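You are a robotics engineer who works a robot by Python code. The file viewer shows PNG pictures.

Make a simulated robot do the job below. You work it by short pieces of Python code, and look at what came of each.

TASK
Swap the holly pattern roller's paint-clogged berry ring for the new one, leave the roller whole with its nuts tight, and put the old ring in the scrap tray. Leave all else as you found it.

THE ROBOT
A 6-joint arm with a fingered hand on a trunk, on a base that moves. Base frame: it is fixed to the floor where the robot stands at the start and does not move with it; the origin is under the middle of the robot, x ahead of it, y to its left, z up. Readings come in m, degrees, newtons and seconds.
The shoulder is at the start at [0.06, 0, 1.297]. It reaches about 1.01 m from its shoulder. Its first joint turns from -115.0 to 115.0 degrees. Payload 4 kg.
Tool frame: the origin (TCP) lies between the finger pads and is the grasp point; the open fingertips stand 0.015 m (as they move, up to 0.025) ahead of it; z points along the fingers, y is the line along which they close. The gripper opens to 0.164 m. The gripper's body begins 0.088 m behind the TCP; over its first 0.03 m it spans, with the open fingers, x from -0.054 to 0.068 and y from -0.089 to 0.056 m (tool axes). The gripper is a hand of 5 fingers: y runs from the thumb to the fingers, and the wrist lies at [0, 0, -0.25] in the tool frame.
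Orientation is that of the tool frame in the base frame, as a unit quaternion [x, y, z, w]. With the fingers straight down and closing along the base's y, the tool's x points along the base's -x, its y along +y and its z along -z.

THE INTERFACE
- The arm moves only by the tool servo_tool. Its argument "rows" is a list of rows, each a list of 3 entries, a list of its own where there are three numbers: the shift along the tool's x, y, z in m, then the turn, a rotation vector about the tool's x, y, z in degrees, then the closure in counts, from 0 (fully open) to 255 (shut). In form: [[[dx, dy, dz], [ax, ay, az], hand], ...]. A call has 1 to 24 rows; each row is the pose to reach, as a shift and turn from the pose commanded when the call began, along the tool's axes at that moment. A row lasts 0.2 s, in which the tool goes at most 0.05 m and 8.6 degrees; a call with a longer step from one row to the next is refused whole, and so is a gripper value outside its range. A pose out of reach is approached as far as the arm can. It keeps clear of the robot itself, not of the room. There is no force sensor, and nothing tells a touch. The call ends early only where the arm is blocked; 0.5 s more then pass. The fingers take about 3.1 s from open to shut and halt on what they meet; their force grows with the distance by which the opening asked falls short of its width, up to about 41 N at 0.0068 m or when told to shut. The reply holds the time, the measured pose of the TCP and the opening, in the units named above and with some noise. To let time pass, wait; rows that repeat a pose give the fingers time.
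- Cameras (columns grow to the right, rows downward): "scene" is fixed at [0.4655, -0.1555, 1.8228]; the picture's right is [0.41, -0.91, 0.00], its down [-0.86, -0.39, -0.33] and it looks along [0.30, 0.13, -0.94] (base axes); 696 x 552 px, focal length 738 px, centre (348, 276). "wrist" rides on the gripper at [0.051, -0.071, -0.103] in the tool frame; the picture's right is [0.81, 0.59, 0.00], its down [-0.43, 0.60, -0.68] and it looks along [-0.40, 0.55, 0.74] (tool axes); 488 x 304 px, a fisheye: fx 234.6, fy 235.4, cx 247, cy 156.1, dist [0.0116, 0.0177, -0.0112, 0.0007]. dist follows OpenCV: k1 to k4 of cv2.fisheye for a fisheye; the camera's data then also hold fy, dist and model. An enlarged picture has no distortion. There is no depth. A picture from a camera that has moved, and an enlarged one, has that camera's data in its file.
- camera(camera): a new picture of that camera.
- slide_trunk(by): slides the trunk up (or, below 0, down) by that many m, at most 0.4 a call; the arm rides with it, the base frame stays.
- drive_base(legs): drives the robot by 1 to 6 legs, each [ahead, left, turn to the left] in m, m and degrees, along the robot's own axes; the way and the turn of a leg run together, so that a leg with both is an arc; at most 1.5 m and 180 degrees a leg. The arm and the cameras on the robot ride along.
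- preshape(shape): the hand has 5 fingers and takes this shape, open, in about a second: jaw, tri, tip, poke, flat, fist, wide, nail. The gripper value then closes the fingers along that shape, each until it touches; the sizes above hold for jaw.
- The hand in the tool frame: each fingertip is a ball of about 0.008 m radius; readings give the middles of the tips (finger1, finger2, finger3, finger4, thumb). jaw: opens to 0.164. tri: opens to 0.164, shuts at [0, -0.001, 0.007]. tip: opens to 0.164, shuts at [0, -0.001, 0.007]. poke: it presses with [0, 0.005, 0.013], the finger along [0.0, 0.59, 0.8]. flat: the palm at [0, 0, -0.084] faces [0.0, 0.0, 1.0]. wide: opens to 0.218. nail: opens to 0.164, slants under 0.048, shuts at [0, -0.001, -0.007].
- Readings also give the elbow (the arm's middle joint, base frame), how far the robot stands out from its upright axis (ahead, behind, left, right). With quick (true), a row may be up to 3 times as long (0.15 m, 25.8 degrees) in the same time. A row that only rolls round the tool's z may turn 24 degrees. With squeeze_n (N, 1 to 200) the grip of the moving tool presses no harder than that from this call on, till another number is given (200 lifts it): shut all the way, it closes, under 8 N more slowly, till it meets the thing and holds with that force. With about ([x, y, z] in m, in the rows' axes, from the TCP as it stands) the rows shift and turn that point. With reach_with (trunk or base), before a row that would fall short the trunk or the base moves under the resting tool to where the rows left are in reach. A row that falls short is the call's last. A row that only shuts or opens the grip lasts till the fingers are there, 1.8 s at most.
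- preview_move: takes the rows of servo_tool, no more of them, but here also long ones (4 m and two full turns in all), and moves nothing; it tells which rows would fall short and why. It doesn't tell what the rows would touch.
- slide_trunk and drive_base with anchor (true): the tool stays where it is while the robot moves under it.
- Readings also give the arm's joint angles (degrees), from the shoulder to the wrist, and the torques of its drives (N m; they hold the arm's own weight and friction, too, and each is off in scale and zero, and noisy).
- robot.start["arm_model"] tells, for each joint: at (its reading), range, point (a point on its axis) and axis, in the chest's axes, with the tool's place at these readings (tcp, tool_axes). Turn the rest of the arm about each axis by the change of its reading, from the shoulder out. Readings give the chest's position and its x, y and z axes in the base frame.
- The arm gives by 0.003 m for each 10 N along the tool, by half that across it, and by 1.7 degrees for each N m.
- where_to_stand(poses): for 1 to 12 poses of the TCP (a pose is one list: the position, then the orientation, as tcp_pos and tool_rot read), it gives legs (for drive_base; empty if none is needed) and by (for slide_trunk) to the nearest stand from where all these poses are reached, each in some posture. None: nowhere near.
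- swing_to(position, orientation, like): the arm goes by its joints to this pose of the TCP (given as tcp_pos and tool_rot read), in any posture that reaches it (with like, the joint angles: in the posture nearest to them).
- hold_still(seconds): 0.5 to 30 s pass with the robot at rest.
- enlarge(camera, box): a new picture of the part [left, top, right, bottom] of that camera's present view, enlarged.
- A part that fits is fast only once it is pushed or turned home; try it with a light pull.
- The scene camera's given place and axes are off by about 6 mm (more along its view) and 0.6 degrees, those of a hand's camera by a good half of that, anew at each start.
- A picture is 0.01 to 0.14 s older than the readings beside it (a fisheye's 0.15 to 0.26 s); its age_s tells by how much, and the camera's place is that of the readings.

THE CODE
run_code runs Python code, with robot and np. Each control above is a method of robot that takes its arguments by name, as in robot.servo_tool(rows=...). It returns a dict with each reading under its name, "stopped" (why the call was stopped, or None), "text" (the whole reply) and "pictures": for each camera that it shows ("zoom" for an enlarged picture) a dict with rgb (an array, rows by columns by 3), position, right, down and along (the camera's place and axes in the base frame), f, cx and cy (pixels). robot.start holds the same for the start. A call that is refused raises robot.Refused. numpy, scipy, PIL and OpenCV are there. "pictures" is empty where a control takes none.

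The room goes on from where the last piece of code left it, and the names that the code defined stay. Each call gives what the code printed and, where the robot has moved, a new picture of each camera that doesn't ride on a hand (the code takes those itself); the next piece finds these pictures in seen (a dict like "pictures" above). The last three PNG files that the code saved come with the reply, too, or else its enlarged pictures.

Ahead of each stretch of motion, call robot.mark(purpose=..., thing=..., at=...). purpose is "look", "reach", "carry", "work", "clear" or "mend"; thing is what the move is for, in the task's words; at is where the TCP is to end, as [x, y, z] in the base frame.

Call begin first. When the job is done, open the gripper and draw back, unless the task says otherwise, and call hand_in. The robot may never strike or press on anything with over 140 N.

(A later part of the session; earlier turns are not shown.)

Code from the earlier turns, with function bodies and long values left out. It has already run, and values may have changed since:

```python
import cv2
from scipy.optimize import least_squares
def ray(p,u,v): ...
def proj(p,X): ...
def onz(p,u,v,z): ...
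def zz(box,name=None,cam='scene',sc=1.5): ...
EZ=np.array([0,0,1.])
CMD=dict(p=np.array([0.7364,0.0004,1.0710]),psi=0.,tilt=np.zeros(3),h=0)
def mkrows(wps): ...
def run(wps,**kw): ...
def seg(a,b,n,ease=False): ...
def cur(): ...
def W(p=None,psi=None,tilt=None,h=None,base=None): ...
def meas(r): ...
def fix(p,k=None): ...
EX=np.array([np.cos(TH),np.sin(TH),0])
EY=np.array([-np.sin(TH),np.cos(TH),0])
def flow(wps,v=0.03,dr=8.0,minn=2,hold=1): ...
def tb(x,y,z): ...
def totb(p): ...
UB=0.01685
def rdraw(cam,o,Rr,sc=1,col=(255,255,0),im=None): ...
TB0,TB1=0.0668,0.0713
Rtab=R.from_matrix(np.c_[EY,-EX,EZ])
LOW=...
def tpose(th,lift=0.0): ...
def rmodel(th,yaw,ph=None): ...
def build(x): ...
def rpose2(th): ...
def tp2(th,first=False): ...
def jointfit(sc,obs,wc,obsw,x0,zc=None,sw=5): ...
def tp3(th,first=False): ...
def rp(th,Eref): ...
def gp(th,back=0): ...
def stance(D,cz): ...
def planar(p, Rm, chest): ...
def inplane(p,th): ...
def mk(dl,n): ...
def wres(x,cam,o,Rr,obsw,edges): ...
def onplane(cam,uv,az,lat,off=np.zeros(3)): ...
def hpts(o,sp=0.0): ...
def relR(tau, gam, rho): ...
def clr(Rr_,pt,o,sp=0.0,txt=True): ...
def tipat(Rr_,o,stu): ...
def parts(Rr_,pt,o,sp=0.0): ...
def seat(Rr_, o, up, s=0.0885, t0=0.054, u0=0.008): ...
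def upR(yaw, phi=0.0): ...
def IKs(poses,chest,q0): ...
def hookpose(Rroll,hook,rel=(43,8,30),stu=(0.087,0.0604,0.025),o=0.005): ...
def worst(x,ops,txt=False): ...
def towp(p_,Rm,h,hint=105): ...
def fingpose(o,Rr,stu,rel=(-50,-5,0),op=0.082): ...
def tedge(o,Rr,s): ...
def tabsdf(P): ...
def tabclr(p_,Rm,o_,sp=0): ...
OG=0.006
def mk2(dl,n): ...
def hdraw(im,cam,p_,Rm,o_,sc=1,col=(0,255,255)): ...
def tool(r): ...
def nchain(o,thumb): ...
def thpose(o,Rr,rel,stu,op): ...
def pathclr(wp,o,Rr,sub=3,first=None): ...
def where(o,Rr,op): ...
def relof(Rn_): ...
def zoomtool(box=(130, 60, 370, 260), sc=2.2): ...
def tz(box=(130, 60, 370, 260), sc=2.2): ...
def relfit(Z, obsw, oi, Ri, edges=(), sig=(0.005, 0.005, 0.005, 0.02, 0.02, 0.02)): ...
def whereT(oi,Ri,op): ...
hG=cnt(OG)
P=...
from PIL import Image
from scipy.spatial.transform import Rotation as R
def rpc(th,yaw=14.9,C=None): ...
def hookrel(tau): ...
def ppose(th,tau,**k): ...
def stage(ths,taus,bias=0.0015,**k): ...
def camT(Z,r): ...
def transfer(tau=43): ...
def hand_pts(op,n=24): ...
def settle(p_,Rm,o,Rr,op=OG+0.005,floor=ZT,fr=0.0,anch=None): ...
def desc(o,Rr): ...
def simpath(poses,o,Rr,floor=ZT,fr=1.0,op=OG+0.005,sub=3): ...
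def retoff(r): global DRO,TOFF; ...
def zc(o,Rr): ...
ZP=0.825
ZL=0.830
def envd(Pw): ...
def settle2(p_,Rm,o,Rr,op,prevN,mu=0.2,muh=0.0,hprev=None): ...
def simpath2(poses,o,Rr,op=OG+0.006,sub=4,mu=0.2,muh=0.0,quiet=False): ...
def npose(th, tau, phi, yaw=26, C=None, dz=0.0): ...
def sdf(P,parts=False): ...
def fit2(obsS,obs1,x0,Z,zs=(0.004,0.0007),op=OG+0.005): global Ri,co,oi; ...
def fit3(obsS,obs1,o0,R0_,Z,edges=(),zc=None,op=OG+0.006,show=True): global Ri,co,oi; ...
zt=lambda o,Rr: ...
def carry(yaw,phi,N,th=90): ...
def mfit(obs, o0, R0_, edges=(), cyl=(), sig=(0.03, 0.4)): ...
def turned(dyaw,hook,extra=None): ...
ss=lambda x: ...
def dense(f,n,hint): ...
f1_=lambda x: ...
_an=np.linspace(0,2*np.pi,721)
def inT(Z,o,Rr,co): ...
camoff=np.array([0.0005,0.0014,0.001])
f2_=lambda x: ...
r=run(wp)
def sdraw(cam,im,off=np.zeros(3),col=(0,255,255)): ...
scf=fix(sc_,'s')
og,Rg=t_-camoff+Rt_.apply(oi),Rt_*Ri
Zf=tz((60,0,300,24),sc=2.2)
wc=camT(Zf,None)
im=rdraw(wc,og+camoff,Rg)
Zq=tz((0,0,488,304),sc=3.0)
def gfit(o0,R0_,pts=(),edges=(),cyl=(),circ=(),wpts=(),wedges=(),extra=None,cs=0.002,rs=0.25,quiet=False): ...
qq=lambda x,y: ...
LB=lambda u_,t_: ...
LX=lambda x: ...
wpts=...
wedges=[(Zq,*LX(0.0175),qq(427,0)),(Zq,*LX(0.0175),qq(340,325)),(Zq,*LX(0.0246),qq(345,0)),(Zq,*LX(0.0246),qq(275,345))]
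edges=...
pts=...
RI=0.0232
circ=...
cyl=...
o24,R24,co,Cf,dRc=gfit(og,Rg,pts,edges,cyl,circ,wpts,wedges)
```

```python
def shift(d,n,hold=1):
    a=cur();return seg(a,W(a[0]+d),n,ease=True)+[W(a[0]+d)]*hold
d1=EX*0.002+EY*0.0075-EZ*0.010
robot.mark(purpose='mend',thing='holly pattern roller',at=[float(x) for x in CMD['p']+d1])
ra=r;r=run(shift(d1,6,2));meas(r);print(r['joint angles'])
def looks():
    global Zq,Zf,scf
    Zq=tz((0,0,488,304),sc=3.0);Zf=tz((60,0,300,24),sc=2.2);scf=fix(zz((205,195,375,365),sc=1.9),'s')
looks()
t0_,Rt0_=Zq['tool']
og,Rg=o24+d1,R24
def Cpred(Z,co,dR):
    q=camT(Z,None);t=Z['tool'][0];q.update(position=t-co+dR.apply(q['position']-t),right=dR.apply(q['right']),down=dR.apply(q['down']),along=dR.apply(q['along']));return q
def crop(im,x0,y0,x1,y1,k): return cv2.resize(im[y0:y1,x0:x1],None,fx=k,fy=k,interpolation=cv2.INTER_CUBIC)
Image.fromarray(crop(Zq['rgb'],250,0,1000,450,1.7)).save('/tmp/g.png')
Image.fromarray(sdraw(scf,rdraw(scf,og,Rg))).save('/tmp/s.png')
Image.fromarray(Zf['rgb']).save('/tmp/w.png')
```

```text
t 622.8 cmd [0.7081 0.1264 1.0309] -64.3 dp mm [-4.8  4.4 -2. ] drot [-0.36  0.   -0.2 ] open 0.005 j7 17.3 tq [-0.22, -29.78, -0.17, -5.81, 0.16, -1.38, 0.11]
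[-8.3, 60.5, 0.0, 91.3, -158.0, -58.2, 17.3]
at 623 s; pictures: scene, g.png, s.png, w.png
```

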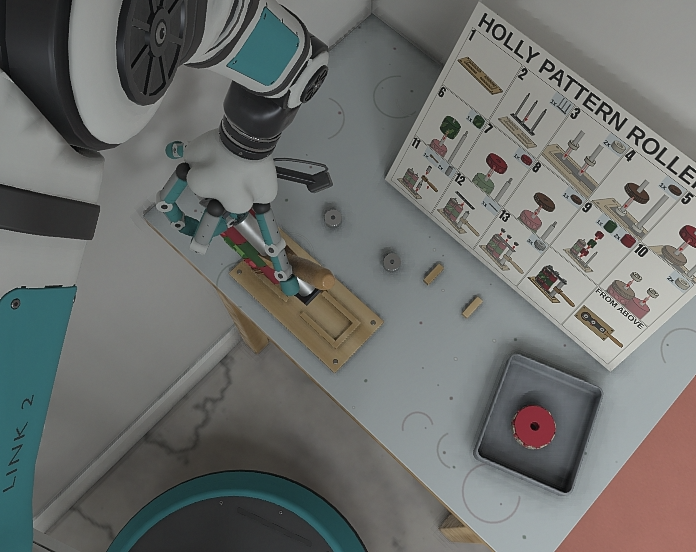

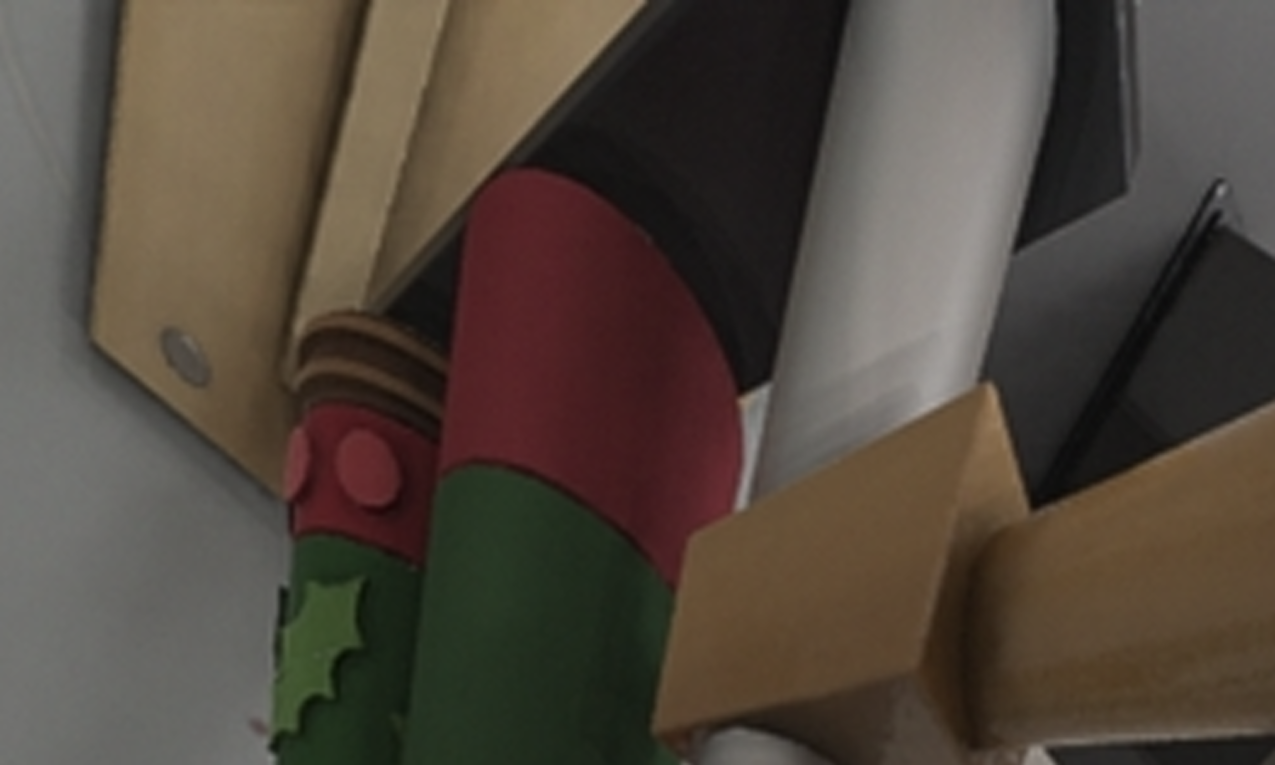

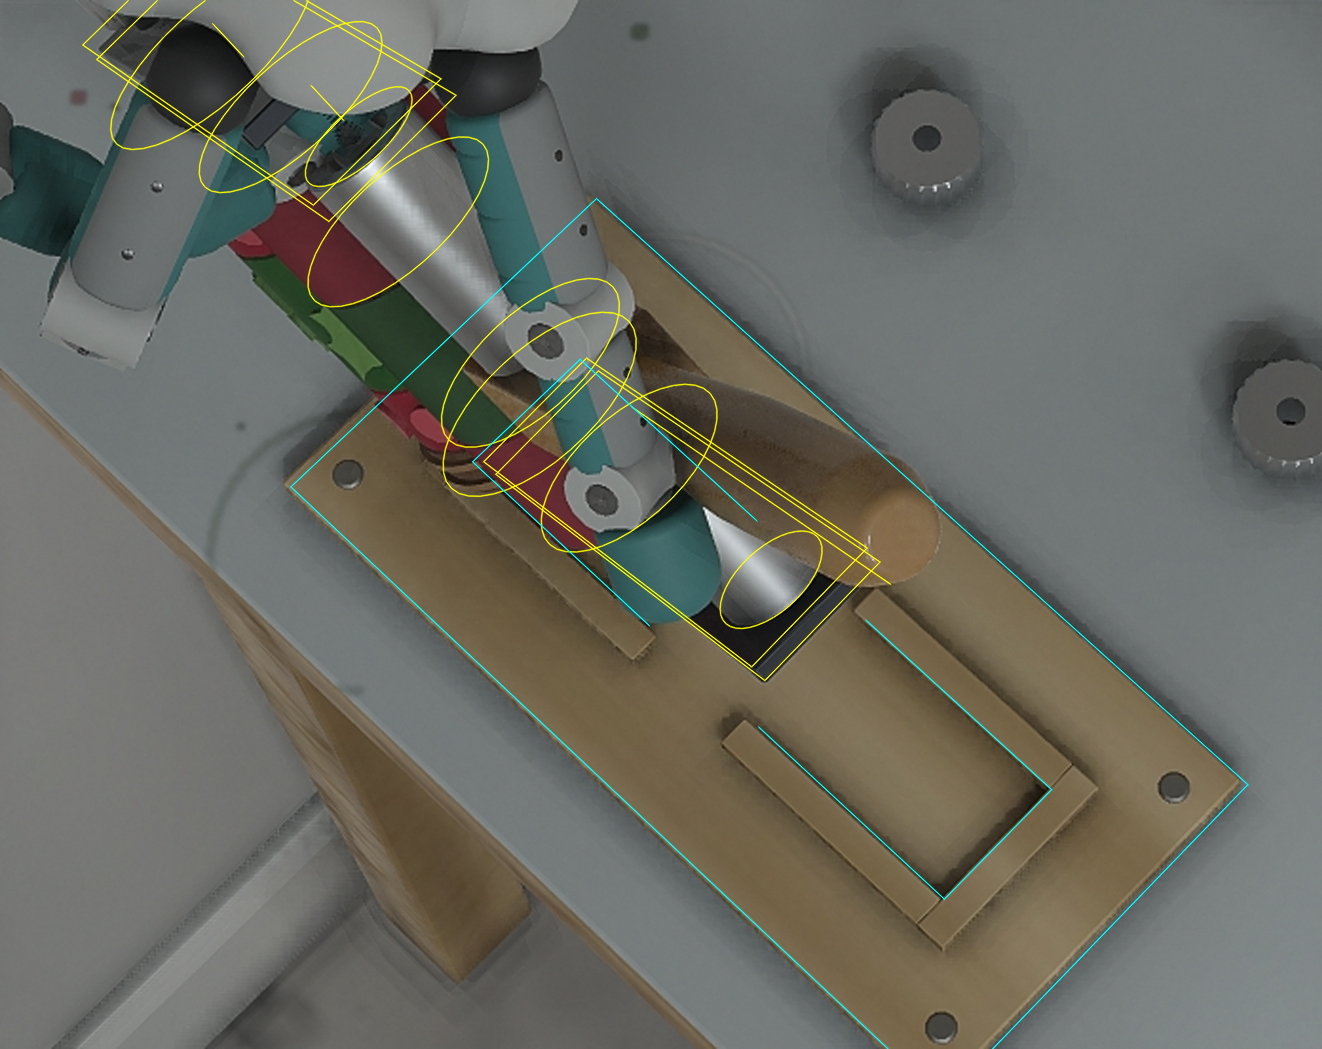

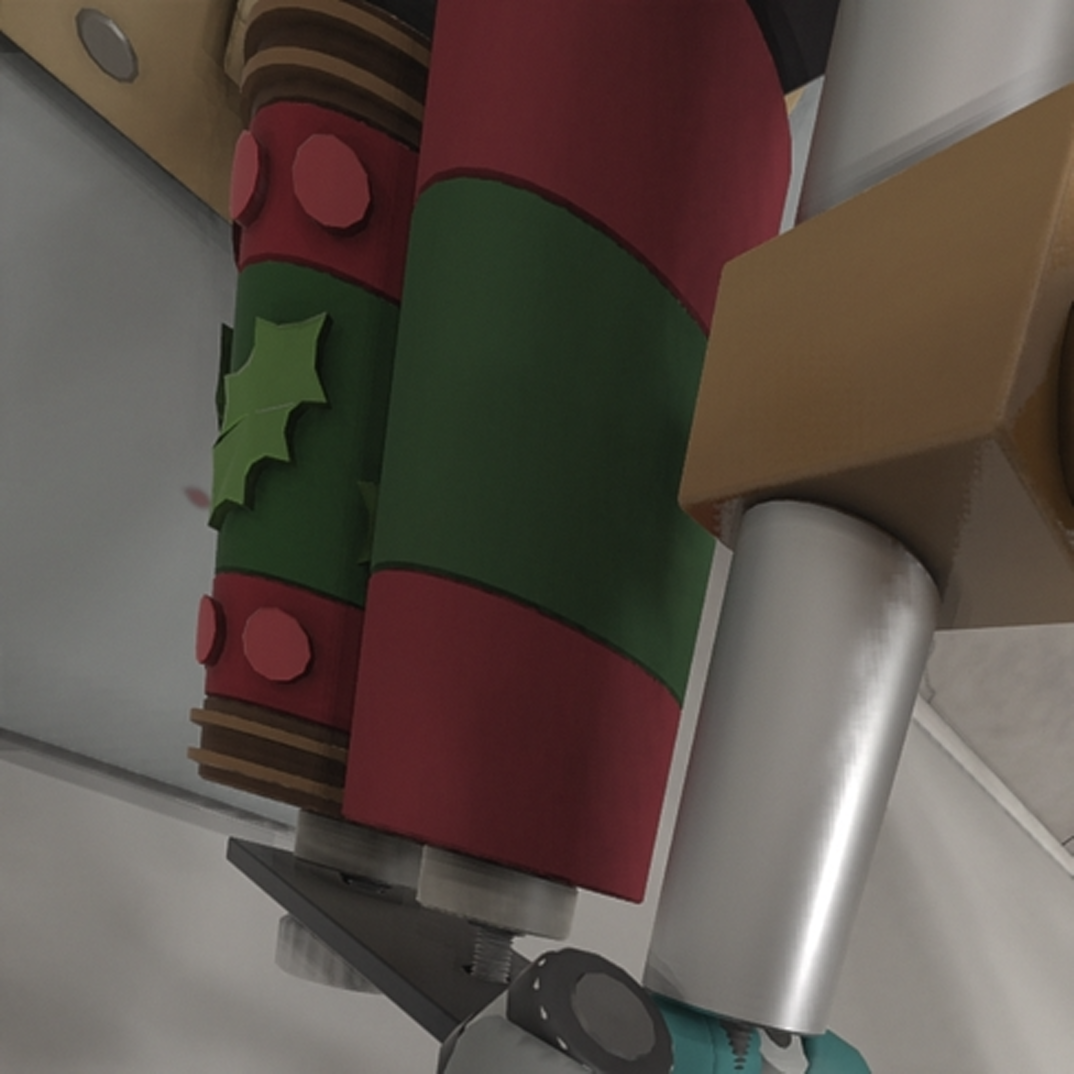

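```python
Zq0,Zf0=Zq,Zf
looks()
print('change',np.abs(Zf['rgb'].astype(float)-Zf0['rgb']).mean())
wpts=[(Zq0,tb(0.0378,0.0387,0.826),qq(185,357)),(Zq0,tb(0.0493,0.048,0.825),qq(90,338)),(Zf0,tb(0.0378,0.0387,0.826),(107,45))]
wedges=[(Zq0,*LX(0.0175),qq(447,0)),(Zq0,*LX(0.0175),qq(367,295)),(Zq0,*LX(0.0246),qq(368,0)),(Zq0,*LX(0.0246),qq(296,320))]
edges=[(Zq0,*LB(-UB,-TB1),qq(645,0)),(Zq0,*LB(-UB,-TB1),qq(367,305)),(Zq0,*LB(-UB,-TB0),qq(672,0)),(Zq0,*LB(-UB,-TB0),qq(385,305)),(scf,*LB(UB,-TB0),(700,628)),(scf,(0.1317,-TB1,-UB),(0.1317,-TB1,UB),(850,592))]
pts=[(Zq0,(0.1317,-TB0,UB),qq(1127,192)),(Zq0,(0.1317,-TB1,UB),qq(1138,153)),(scf,(0.1317,-TB0,UB),(755,670)),(scf,(0.1317,-TB1,UB),(764,680)),(Zf0,(0,0.0668,0),(365,868)),(Zf0,(0.0524,0.0668,0),(494,922))]
circ=[(Zf0,0.0524,RI,0.0222,p) for p in ((410,567),(540,604),(660,686))]+[(Zf0,0.0524,RI,-0.0222,p) for p in ((470,172),(600,228),(690,310))]
cyl=[(Zf0,0.0524,RI,p) for p in ((419,195),(344,808),(714,560),(643,895))]+[(Zf0,0.1127,0.013,p) for p in ((740,520),(647,980),(938,600),(827,1025))]
o25,R25,co,Cf,dRc=gfit(og,Rg,pts,edges,cyl,circ,wpts,wedges)
Image.fromarray(np.hstack([Zf0['rgb'][:600,:600],Zf['rgb'][:600,:600]])).save('/tmp/w.png')
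s2=fix(zz((235,230,305,300),sc=1.6),'s');Image.fromarray(sdraw(s2,rdraw(s2,o25,R25))).save('/tmp/s.png')
```

```text
change 1.6500314411974473
cost 14.5 co [ 1.1 -1.  -0.1] [-0.03  0.24  0.06] [-0.2  1.2  0.3 -0.1 -1.6 -0.6  0.3  1.1  0.7  2.   1.2  0.3  0.3  0.7 -0.8 -0.   0.2  0.8 -0.9 -0.1  0.2 -0.5 -2.2 -3.1 -0.1  0.5 -0.3 -2.1  1.2  0.4  0.7  0.4 -0.1 -0.   0.4 -0.5  0.1  0.1 -0.1
  0.8 -1.7 -0.6]
yaw 172.4 phi 45.4 th 100.0 far [array([ 0.0051, -0.0965,  0.9422]), array([-0.0284, -0.0962,  0.9381])] near [array([0.0191, 0.0084, 0.835 ]), array([-0.0143,  0.0087,  0.8309])]
at 623 s; pictures: w.png, s.png
```

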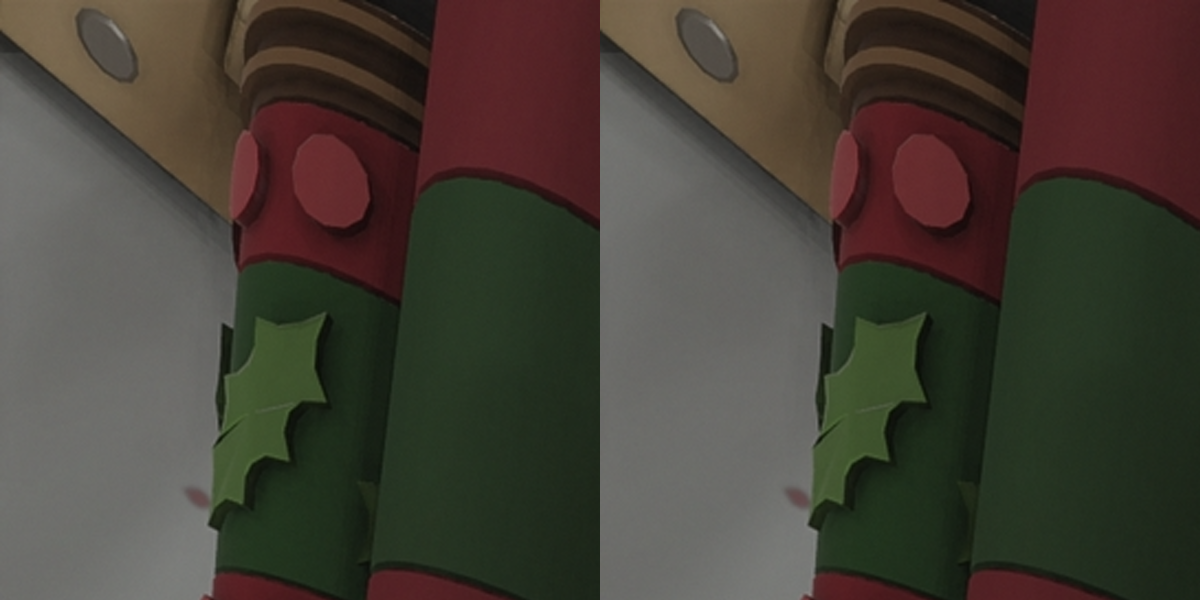

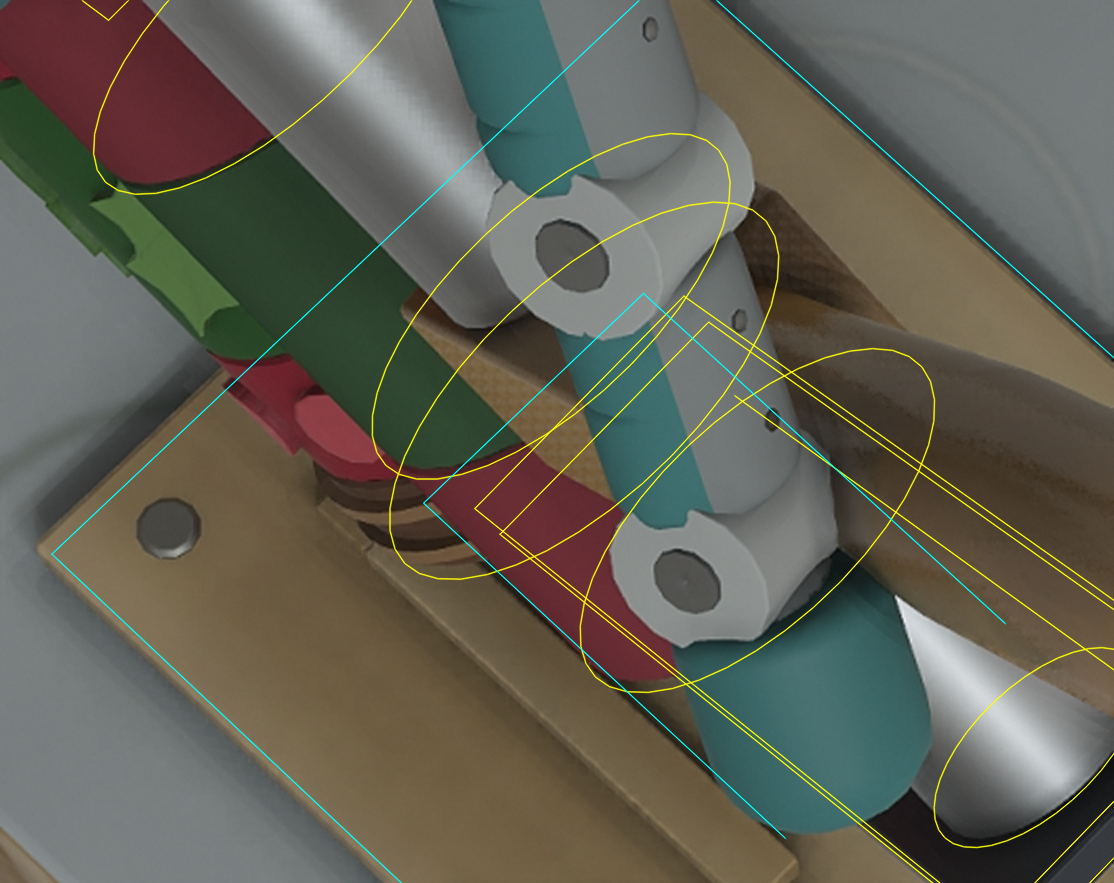

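```python
a=cur();wp=[W(a[0]+EX*dx/1000+EZ*dz/1000) for dx,dz in ((-0.8,-1.0),(-1.8,-2.6),(-3.2,-3.6),(-4.3,-4.6),(-4.8,-6.5),(-4.8,-8.5),(-4.8,-9.5),(-4.8,-9.5))]
robot.mark(purpose='mend',thing='holly pattern roller',at=[float(x) for x in wp[-1][0]])
r=run(wp);meas(r);print(r['fingertips'],r['joint angles'])
looks()
Image.fromarray(crop(Zq['rgb'],250,0,1000,450,1.7)).save('/tmp/g.png')
Image.fromarray(scf['rgb']).save('/tmp/s.png')
Image.fromarray(Zf['rgb']).save('/tmp/w.png')
```

```text
t 625.5 cmd [0.7035 0.128  1.0214] -64.3 dp mm [-4.3  4.2 -0.5] drot [ 0.61  0.06 -0.26] open 0.005 j7 17.0 tq [0.4, -24.88, -0.17, -4.51, -0.04, -1.1, 0.17]
[[0.1132, -0.0365, -0.0109], [0.0088, 0.0087, -0.0069], [-0.0074, 0.0099, -0.0077], [-0.1128, -0.0359, -0.0115], [-0.0008, -0.0115, -0.0055]] [-8.6, 60.9, 0.0, 91.9, -157.8, -56.4, 17.0]
at 626 s; pictures: scene, g.png, s.png, w.png
```

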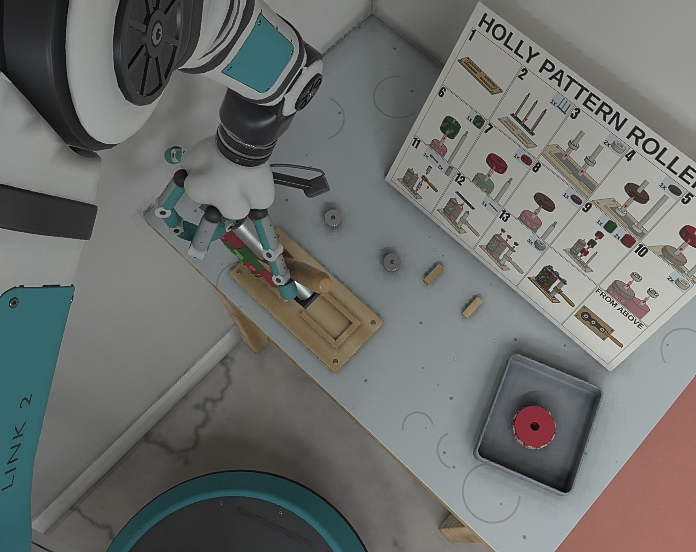

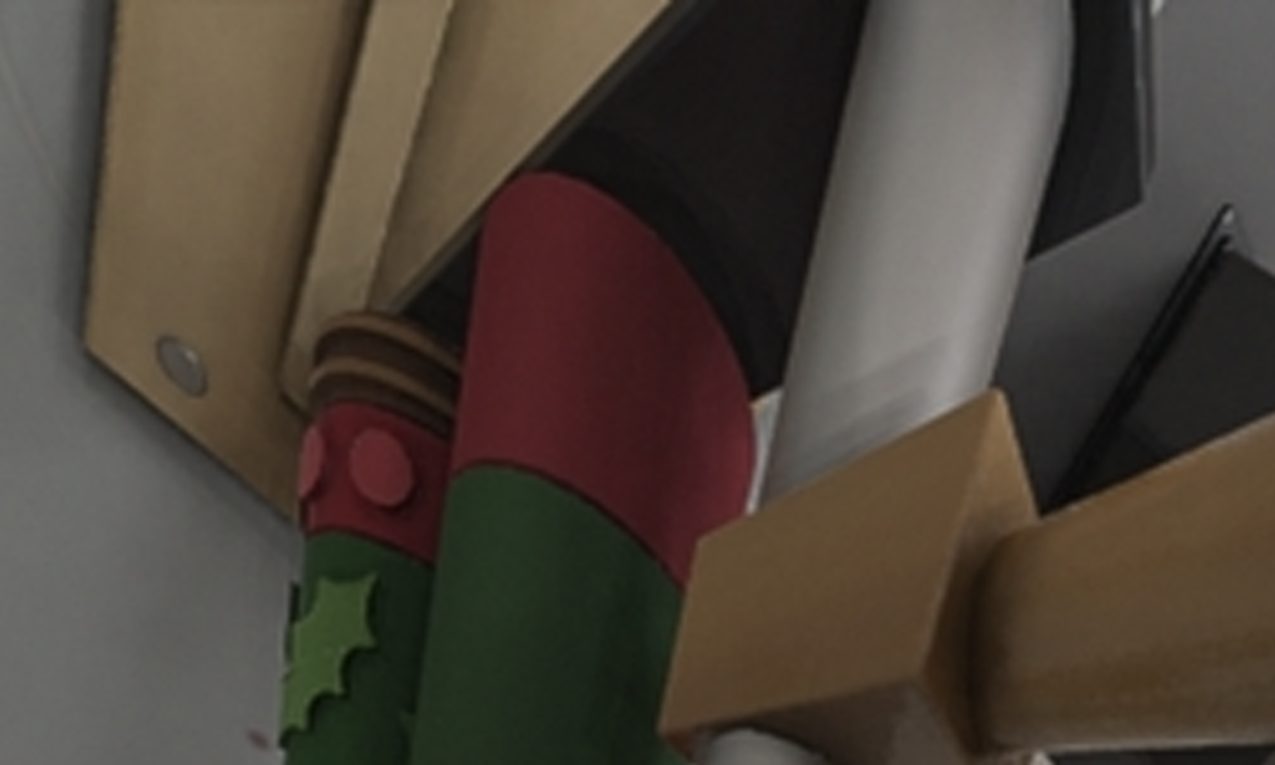

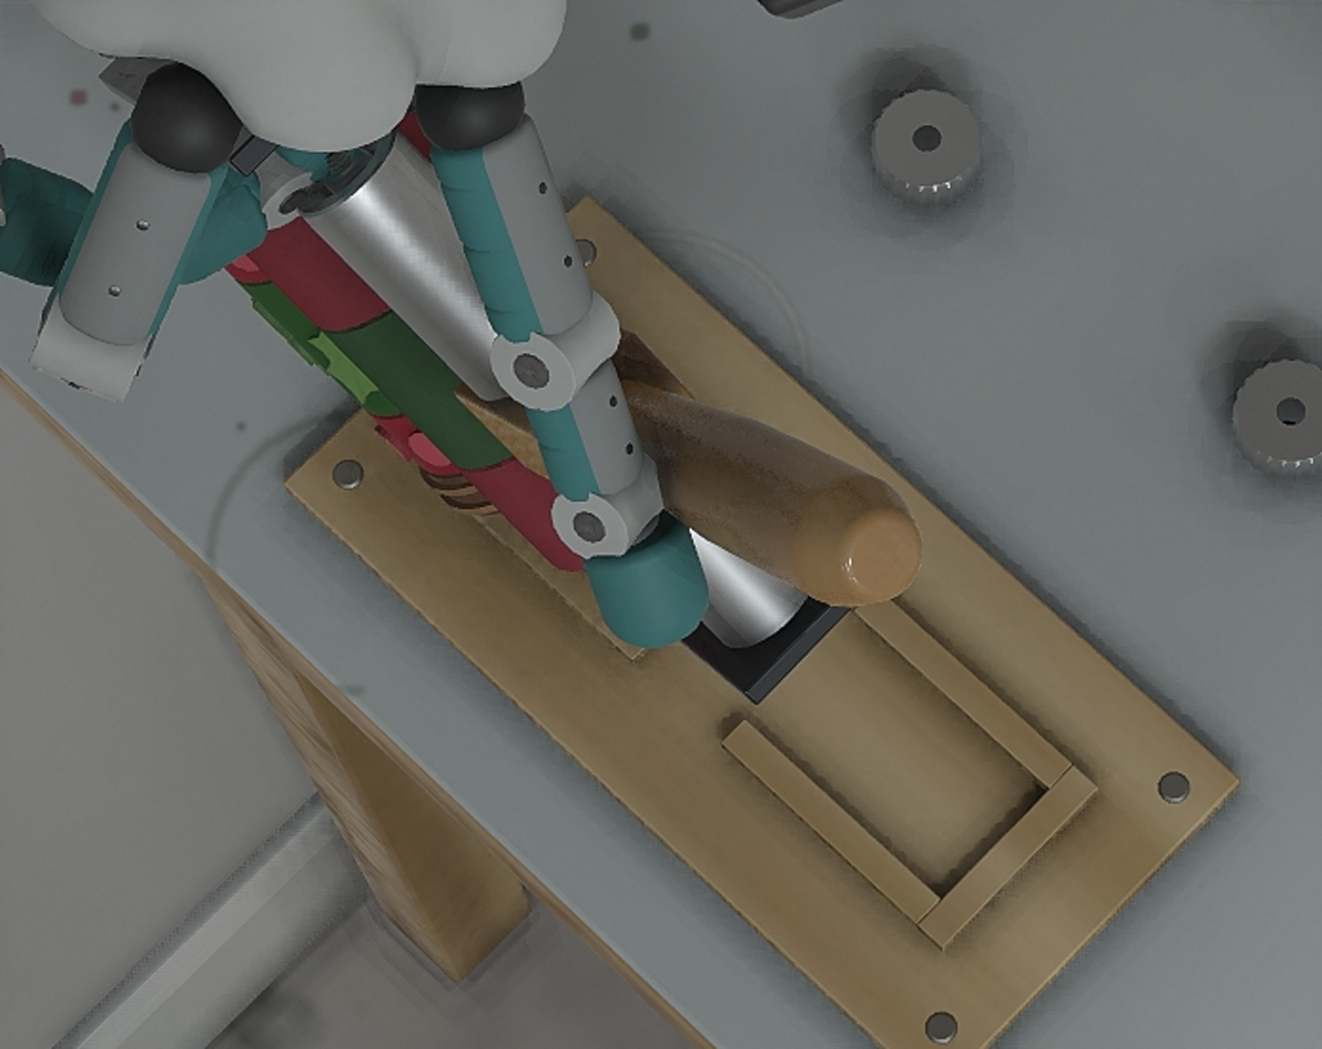

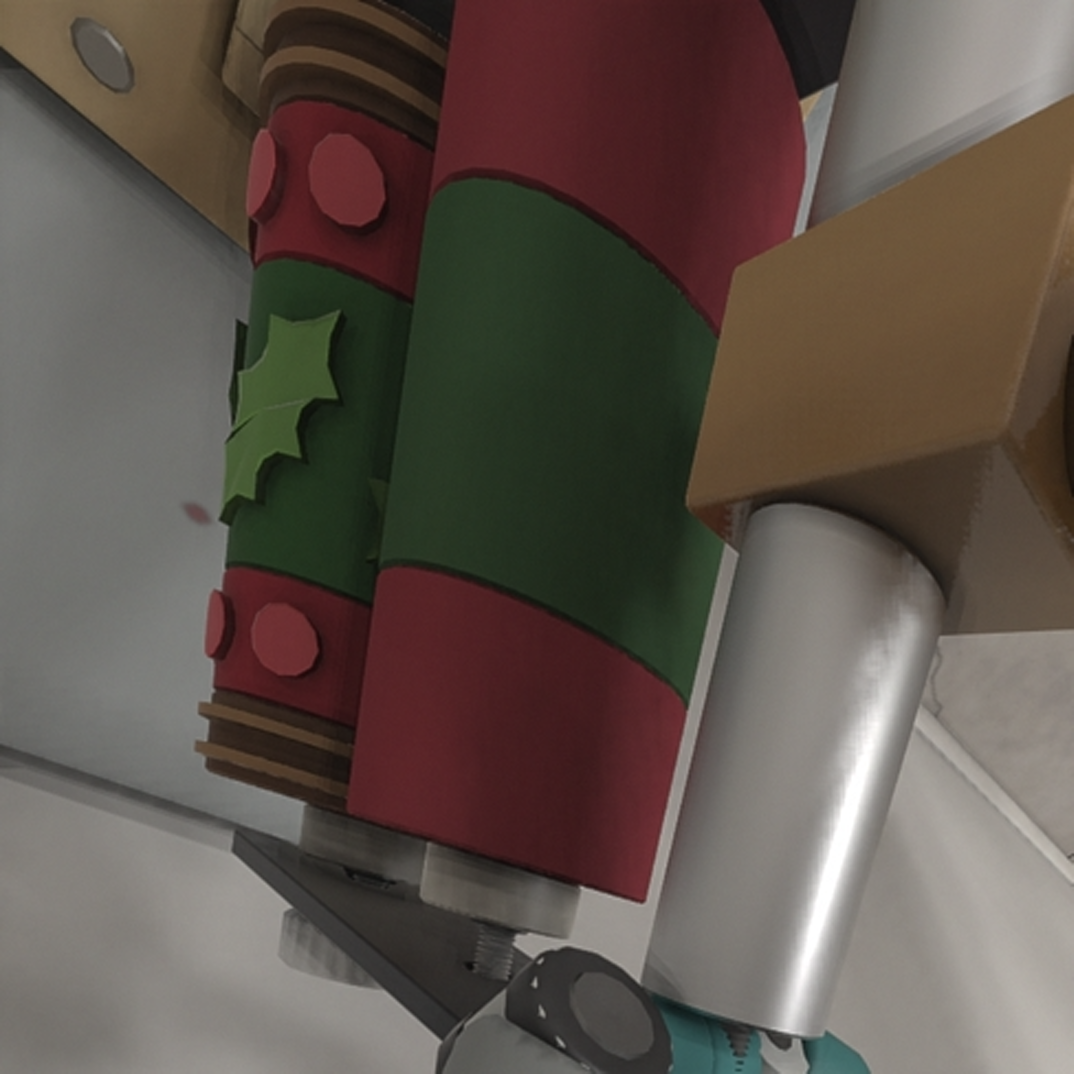

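```python
wpts=[(Zq,tb(0.0378,0.0387,0.826),qq(182,366)),(Zq,tb(0.0493,0.048,0.825),qq(84,347)),(Zf,tb(0.0378,0.0387,0.826),(102,55))]
wedges=[(Zq,*LX(0.0175),qq(449,0)),(Zq,*LX(0.0175),qq(369,295)),(Zq,*LX(0.0246),qq(369,0)),(Zq,*LX(0.0246),qq(294,325))]
edges=[(Zq,*LB(-UB,-TB1),qq(668,0)),(Zq,*LB(-UB,-TB1),qq(385,305)),(Zq,*LB(-UB,-TB0),qq(695,0)),(Zq,*LB(-UB,-TB0),qq(405,310)),(scf,*LB(UB,-TB0),(690,643)),(scf,(0.1317,-TB1,-UB),(0.1317,-TB1,UB),(845,615))]
pts=[(Zq,(0.1317,-TB0,UB),qq(1142,201)),(Zq,(0.1317,-TB1,UB),qq(1154,161)),(scf,(0.1317,-TB0,UB),(747,692)),(scf,(0.1317,-TB1,UB),(756,703)),(Zf,(0,0.0668,0),(372,862)),(Zf,(0.0524,0.0668,0),(496,920))]
circ=[(Zf,0.0524,RI,0.0222,p) for p in ((420,563),(540,598),(660,679))]+[(Zf,0.0524,RI,-0.0222,p) for p in ((485,172),(610,227),(700,310))]+[(scf,0.1127,0.013,-TB0,p) for p in ((745,647),(785,628))]+[(scf,0.0524,RI,0.0222,(340,331)),(scf,0.0524,RI,-0.0222,(480,469))]
cyl=[(Zf,0.0524,RI,p) for p in ((432,195),(349,803),(721,560),(646,895))]+[(Zf,0.1127,0.013,p) for p in ((746,520),(647,980),(946,605),(827,1025))]
o26,R26,co,Cf,dRc=gfit(o25-EX*0.004-EZ*0.005,R25,pts,edges,cyl,circ,wpts,wedges)
s2=fix(zz((235,230,305,300),sc=1.6),'s');Image.fromarray(sdraw(s2,rdraw(s2,o26,R26))).save('/tmp/s.png')
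Zg=tz((30,0,330,10),sc=2.4)
print(totb(R26.apply(LOW[:60])[np.argmin(R26.apply(LOW[:60])[:,2])]+o26))
Image.fromarray(crop(Zg['rgb'],150,0,600,350,2.6)).save('/tmp/g.png')
```

```text
cost 15.0 co [-1.  -0.6 -1.5] [-0.03  0.11  0.01] [-0.3  0.8  0.  -0.1 -0.8 -0.8  1.1  0.4 -0.   2.8  1.4  0.2  0.2  0.5 -0.9  0.5 -0.6 -0.  -0.6 -0.3 -0.4 -0.6 -1.9 -3.1  0.3  0.2 -0.6 -2.3  0.8  0.4  0.7  0.5  1.1 -0.   0.1  0.3 -0.2 -0.1  0.5
 -0.7  0.1  0.2 -0.1  0.9 -1.6 -0.7]
yaw 172.1 phi 45.9 th 100.2 far [array([ 0.0019, -0.0975,  0.9372]), array([-0.0316, -0.0972,  0.9331])] near [array([0.0163, 0.0064, 0.8291]), array([-0.0171,  0.0067,  0.8249])]
[-0.0051  0.0227  0.8305]
at 626 s; pictures: s.png, g.png
```

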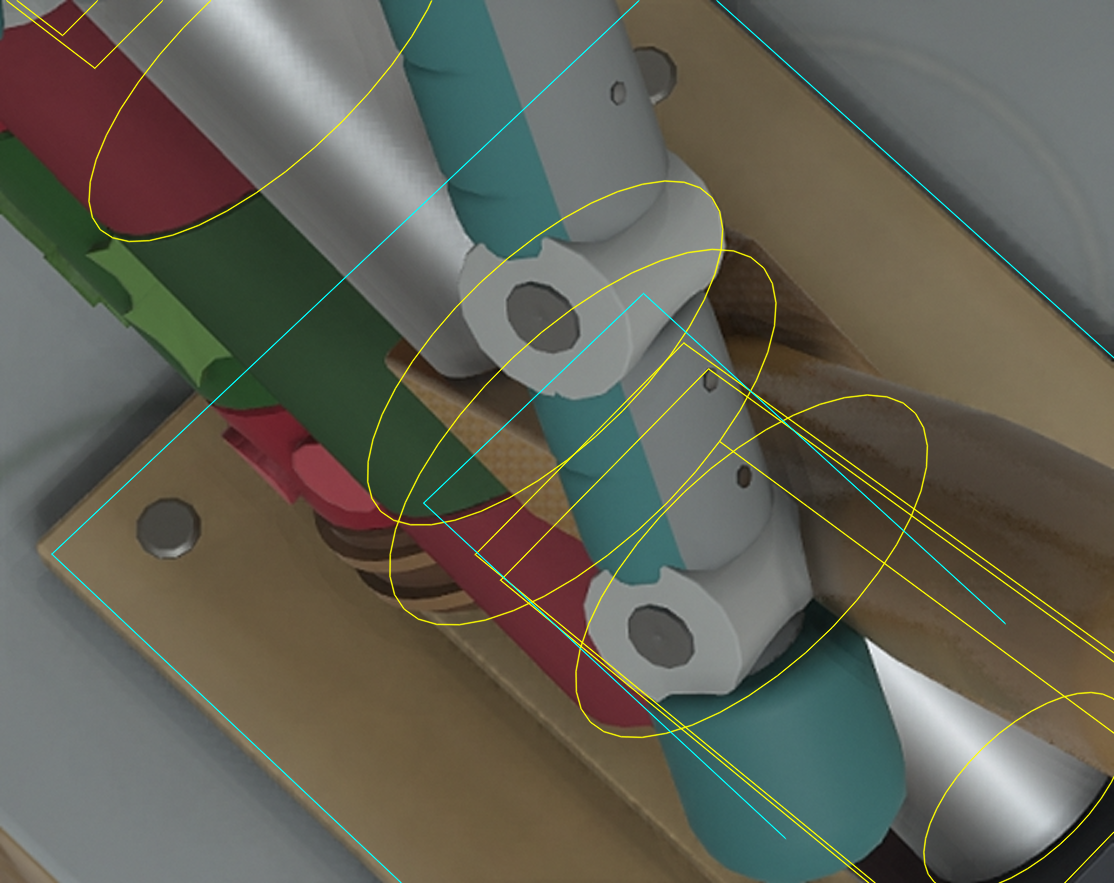

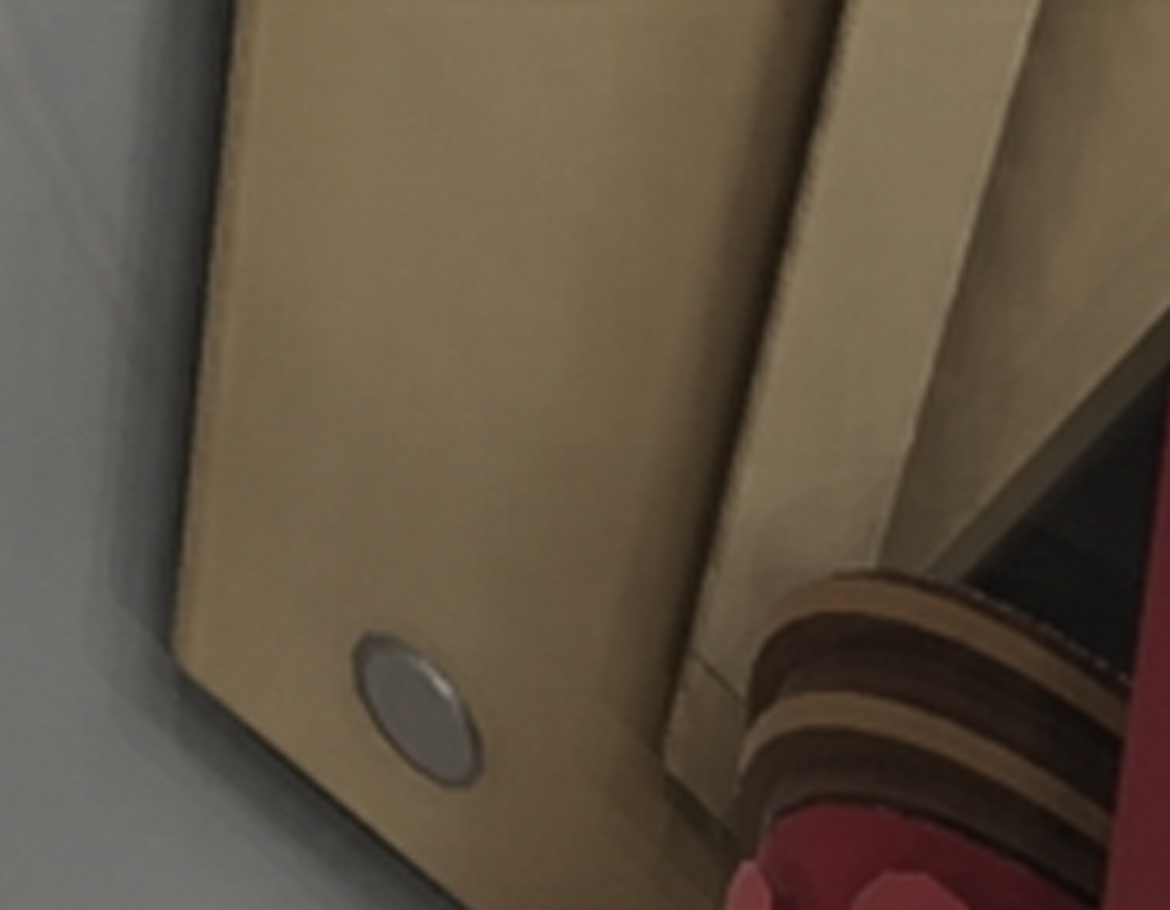

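```python
camoff=np.array([-0.0003,-0.0007,-0.0008]);retoff(r)
pr,Rr2=tool(r);pH,RH=pr-camoff,Rr2
q,rad=hand_pts(OG+0.006,40)['th'];Q=R26.inv().apply(RH.apply(q)+pH-o26)
print((Q[[0,20,39,60,79]]*1000).round(1),relof(R26.inv()*RH).round(1))
k=np.argmin(np.hypot(Q[:,0]-0.1127,Q[:,2]));HKr=Q[k];HKt=q[k];print(k,HKr,HKt)
def stand_pose(phi,th,yaw,Y,X=-0.0172,z=0.825):
    Rr=R.from_rotvec(EZ*np.radians(yaw))*R.from_rotvec(EX*np.radians(phi))*R.from_rotvec(EY*np.radians(th))*Rtab
    return tb(X,Y,z)-Rr.apply([-0.019,-TB1,UB]),Rr
print(desc(*stand_pose(45.9,97.1,172.1,0.0067)))
for phi,th,yaw in ((45.9,97.1,172.1),(42,95,175),(38,92.5,178),(34,90,180),(28,90,180),(20,90,180),(10,90,180),(0,90,180)):
    o_,R_=stand_pose(phi,th,yaw,0.0067);hk=o_+R_.apply(HKr);print(phi,totb(hk).round(4),'rel if hand fixed',relof(R_.inv()*RH).round(0),'other corner',totb(o_+R_.apply([-0.019,-TB1,-UB])).round(4))
print(totb(pH+RH.apply(HKt)))
```

```text
TOFF [-4.   4.9  0.3] DRO [ 0.61  0.06 -0.26]
[[107.3  79.1  24.9]
 [105.   75.5  14.8]
 [102.8  72.    5.3]
 [107.6  74.3 -10.7]
 [112.2  76.4 -25.8]] [45.7  8.7 46.1]
49 [ 0.105   0.073  -0.0019] [-0.     -0.0431 -0.0196]
yaw 172.1 phi 45.9 th 97.1
45.9 [-0.0139  0.0247  1.0153] rel if hand fixed [41.  6. 46.] other corner [0.0163 0.0051 0.8279]
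42 [-0.0107  0.0113  1.016 ] rel if hand fixed [41.  7. 42.] other corner [0.0164 0.0057 0.8272]
38 [-0.0051 -0.0021  1.0156] rel if hand fixed [39.  8. 38.] other corner [0.0165 0.0064 0.8262]
34 [ 0.0015 -0.0154  1.014 ] rel if hand fixed [37.  8. 35.] other corner [0.0165 0.0067 0.825 ]
28 [ 0.0015 -0.035   1.0107] rel if hand fixed [36.  7. 29.] other corner [0.0165 0.0067 0.825 ]
20 [ 0.0015 -0.0604  1.003 ] rel if hand fixed [35.  7. 21.] other corner [0.0165 0.0067 0.825 ]
10 [ 0.0015 -0.0903  0.9887] rel if hand fixed [34.  7. 11.] other corner [0.0165 0.0067 0.825 ]
0 [ 0.0015 -0.1173  0.9693] rel if hand fixed [32.  7.  1.] other corner [0.0165 0.0067 0.825 ]
[-0.0216  0.0255  1.0151]
at 626 s; pictures: none, as the robot has not moved
```

```python
def hookat(phi,th,yaw,Y,Rm,dz=0.0,dX=0.0):
    o_,R_=stand_pose(phi,th,yaw,Y);return o_+R_.apply(HKr)+EZ*dz+EX*dX-Rm.apply(HKt),Rm
poses=[hookat(phi,th,yaw,0.0067,RH,dz) for phi,th,yaw,dz in ((42,97,175,-0.0005),(38,93.5,178,-0.0008),(34,90.5,180,-0.0005),(28,90,180,0))]
wp=[towp(p_,Rm,hG,hint=CMD['psi']) for p_,Rm in poses]
for w_ in [cur()]+wp: print(w_)
fl=flow(wp,v=0.007,dr=4.0);pv=robot.preview_move(rows=mkrows(fl))['text'];print(len(fl),pv[:60])
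if pv.startswith('every'):
    robot.mark(purpose='mend',thing='holly pattern roller',at=[float(x) for x in wp[-1][0]])
    r=run(fl);meas(r);print(r['fingertips'],r['joint angles'])
    looks();Z1=tz((100,0,380,260),sc=2.0)
    og,Rg=stand_pose(28,90,180,0.0067)
    Image.fromarray(crop(Zq['rgb'],250,0,1000,450,1.7)).save('/tmp/g.png')
    Image.fromarray(sdraw(scf,rdraw(scf,og,Rg))).save('/tmp/s.png')
    Image.fromarray(Z1['rgb']).save('/tmp/w.png')
```

```text
(array([0.7035, 0.128 , 1.0214]), -64.29225519997262, array([15.0135, 29.4402, -0.    ]), 246)
(array([0.7046, 0.1131, 1.0219]), np.float64(-64.29225519997263), array([15.0135, 29.4402, -0.    ]), 246)
(array([0.7078, 0.0974, 1.0212]), np.float64(-64.29225519997263), array([15.0135, 29.4402, -0.    ]), 246)
(array([0.7108, 0.0822, 1.0199]), np.float64(-64.29225519997263), array([15.0135, 29.4402, -0.    ]), 246)
(array([0.7056, 0.0632, 1.0169]), np.float64(-64.29225519997263), array([15.0135, 29.4402, -0.    ]), 246)
12 every row is in reach
fingertips at the last pose, as now be
t 628.2 cmd [0.7056 0.0632 1.0169] -64.3 dp mm [-5.5  4.9  0.9] drot [-0.62 -0.3  -0.71] open 0.005 j7 12.3 tq [0.28, -25.21, -0.06, -6.55, -0.54, 0.91, 0.27]
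[[0.1127, -0.0369, -0.0113], [0.0088, 0.0087, -0.0069], [-0.0074, 0.0099, -0.0077], [-0.1128, -0.0359, -0.0115], [0.0002, -0.009, -0.0073]] [-1.4, 61.6, 0.0, 91.8, -161.3, -58.2, 12.3]
at 628 s; pictures: scene, g.png, s.png, w.png
```

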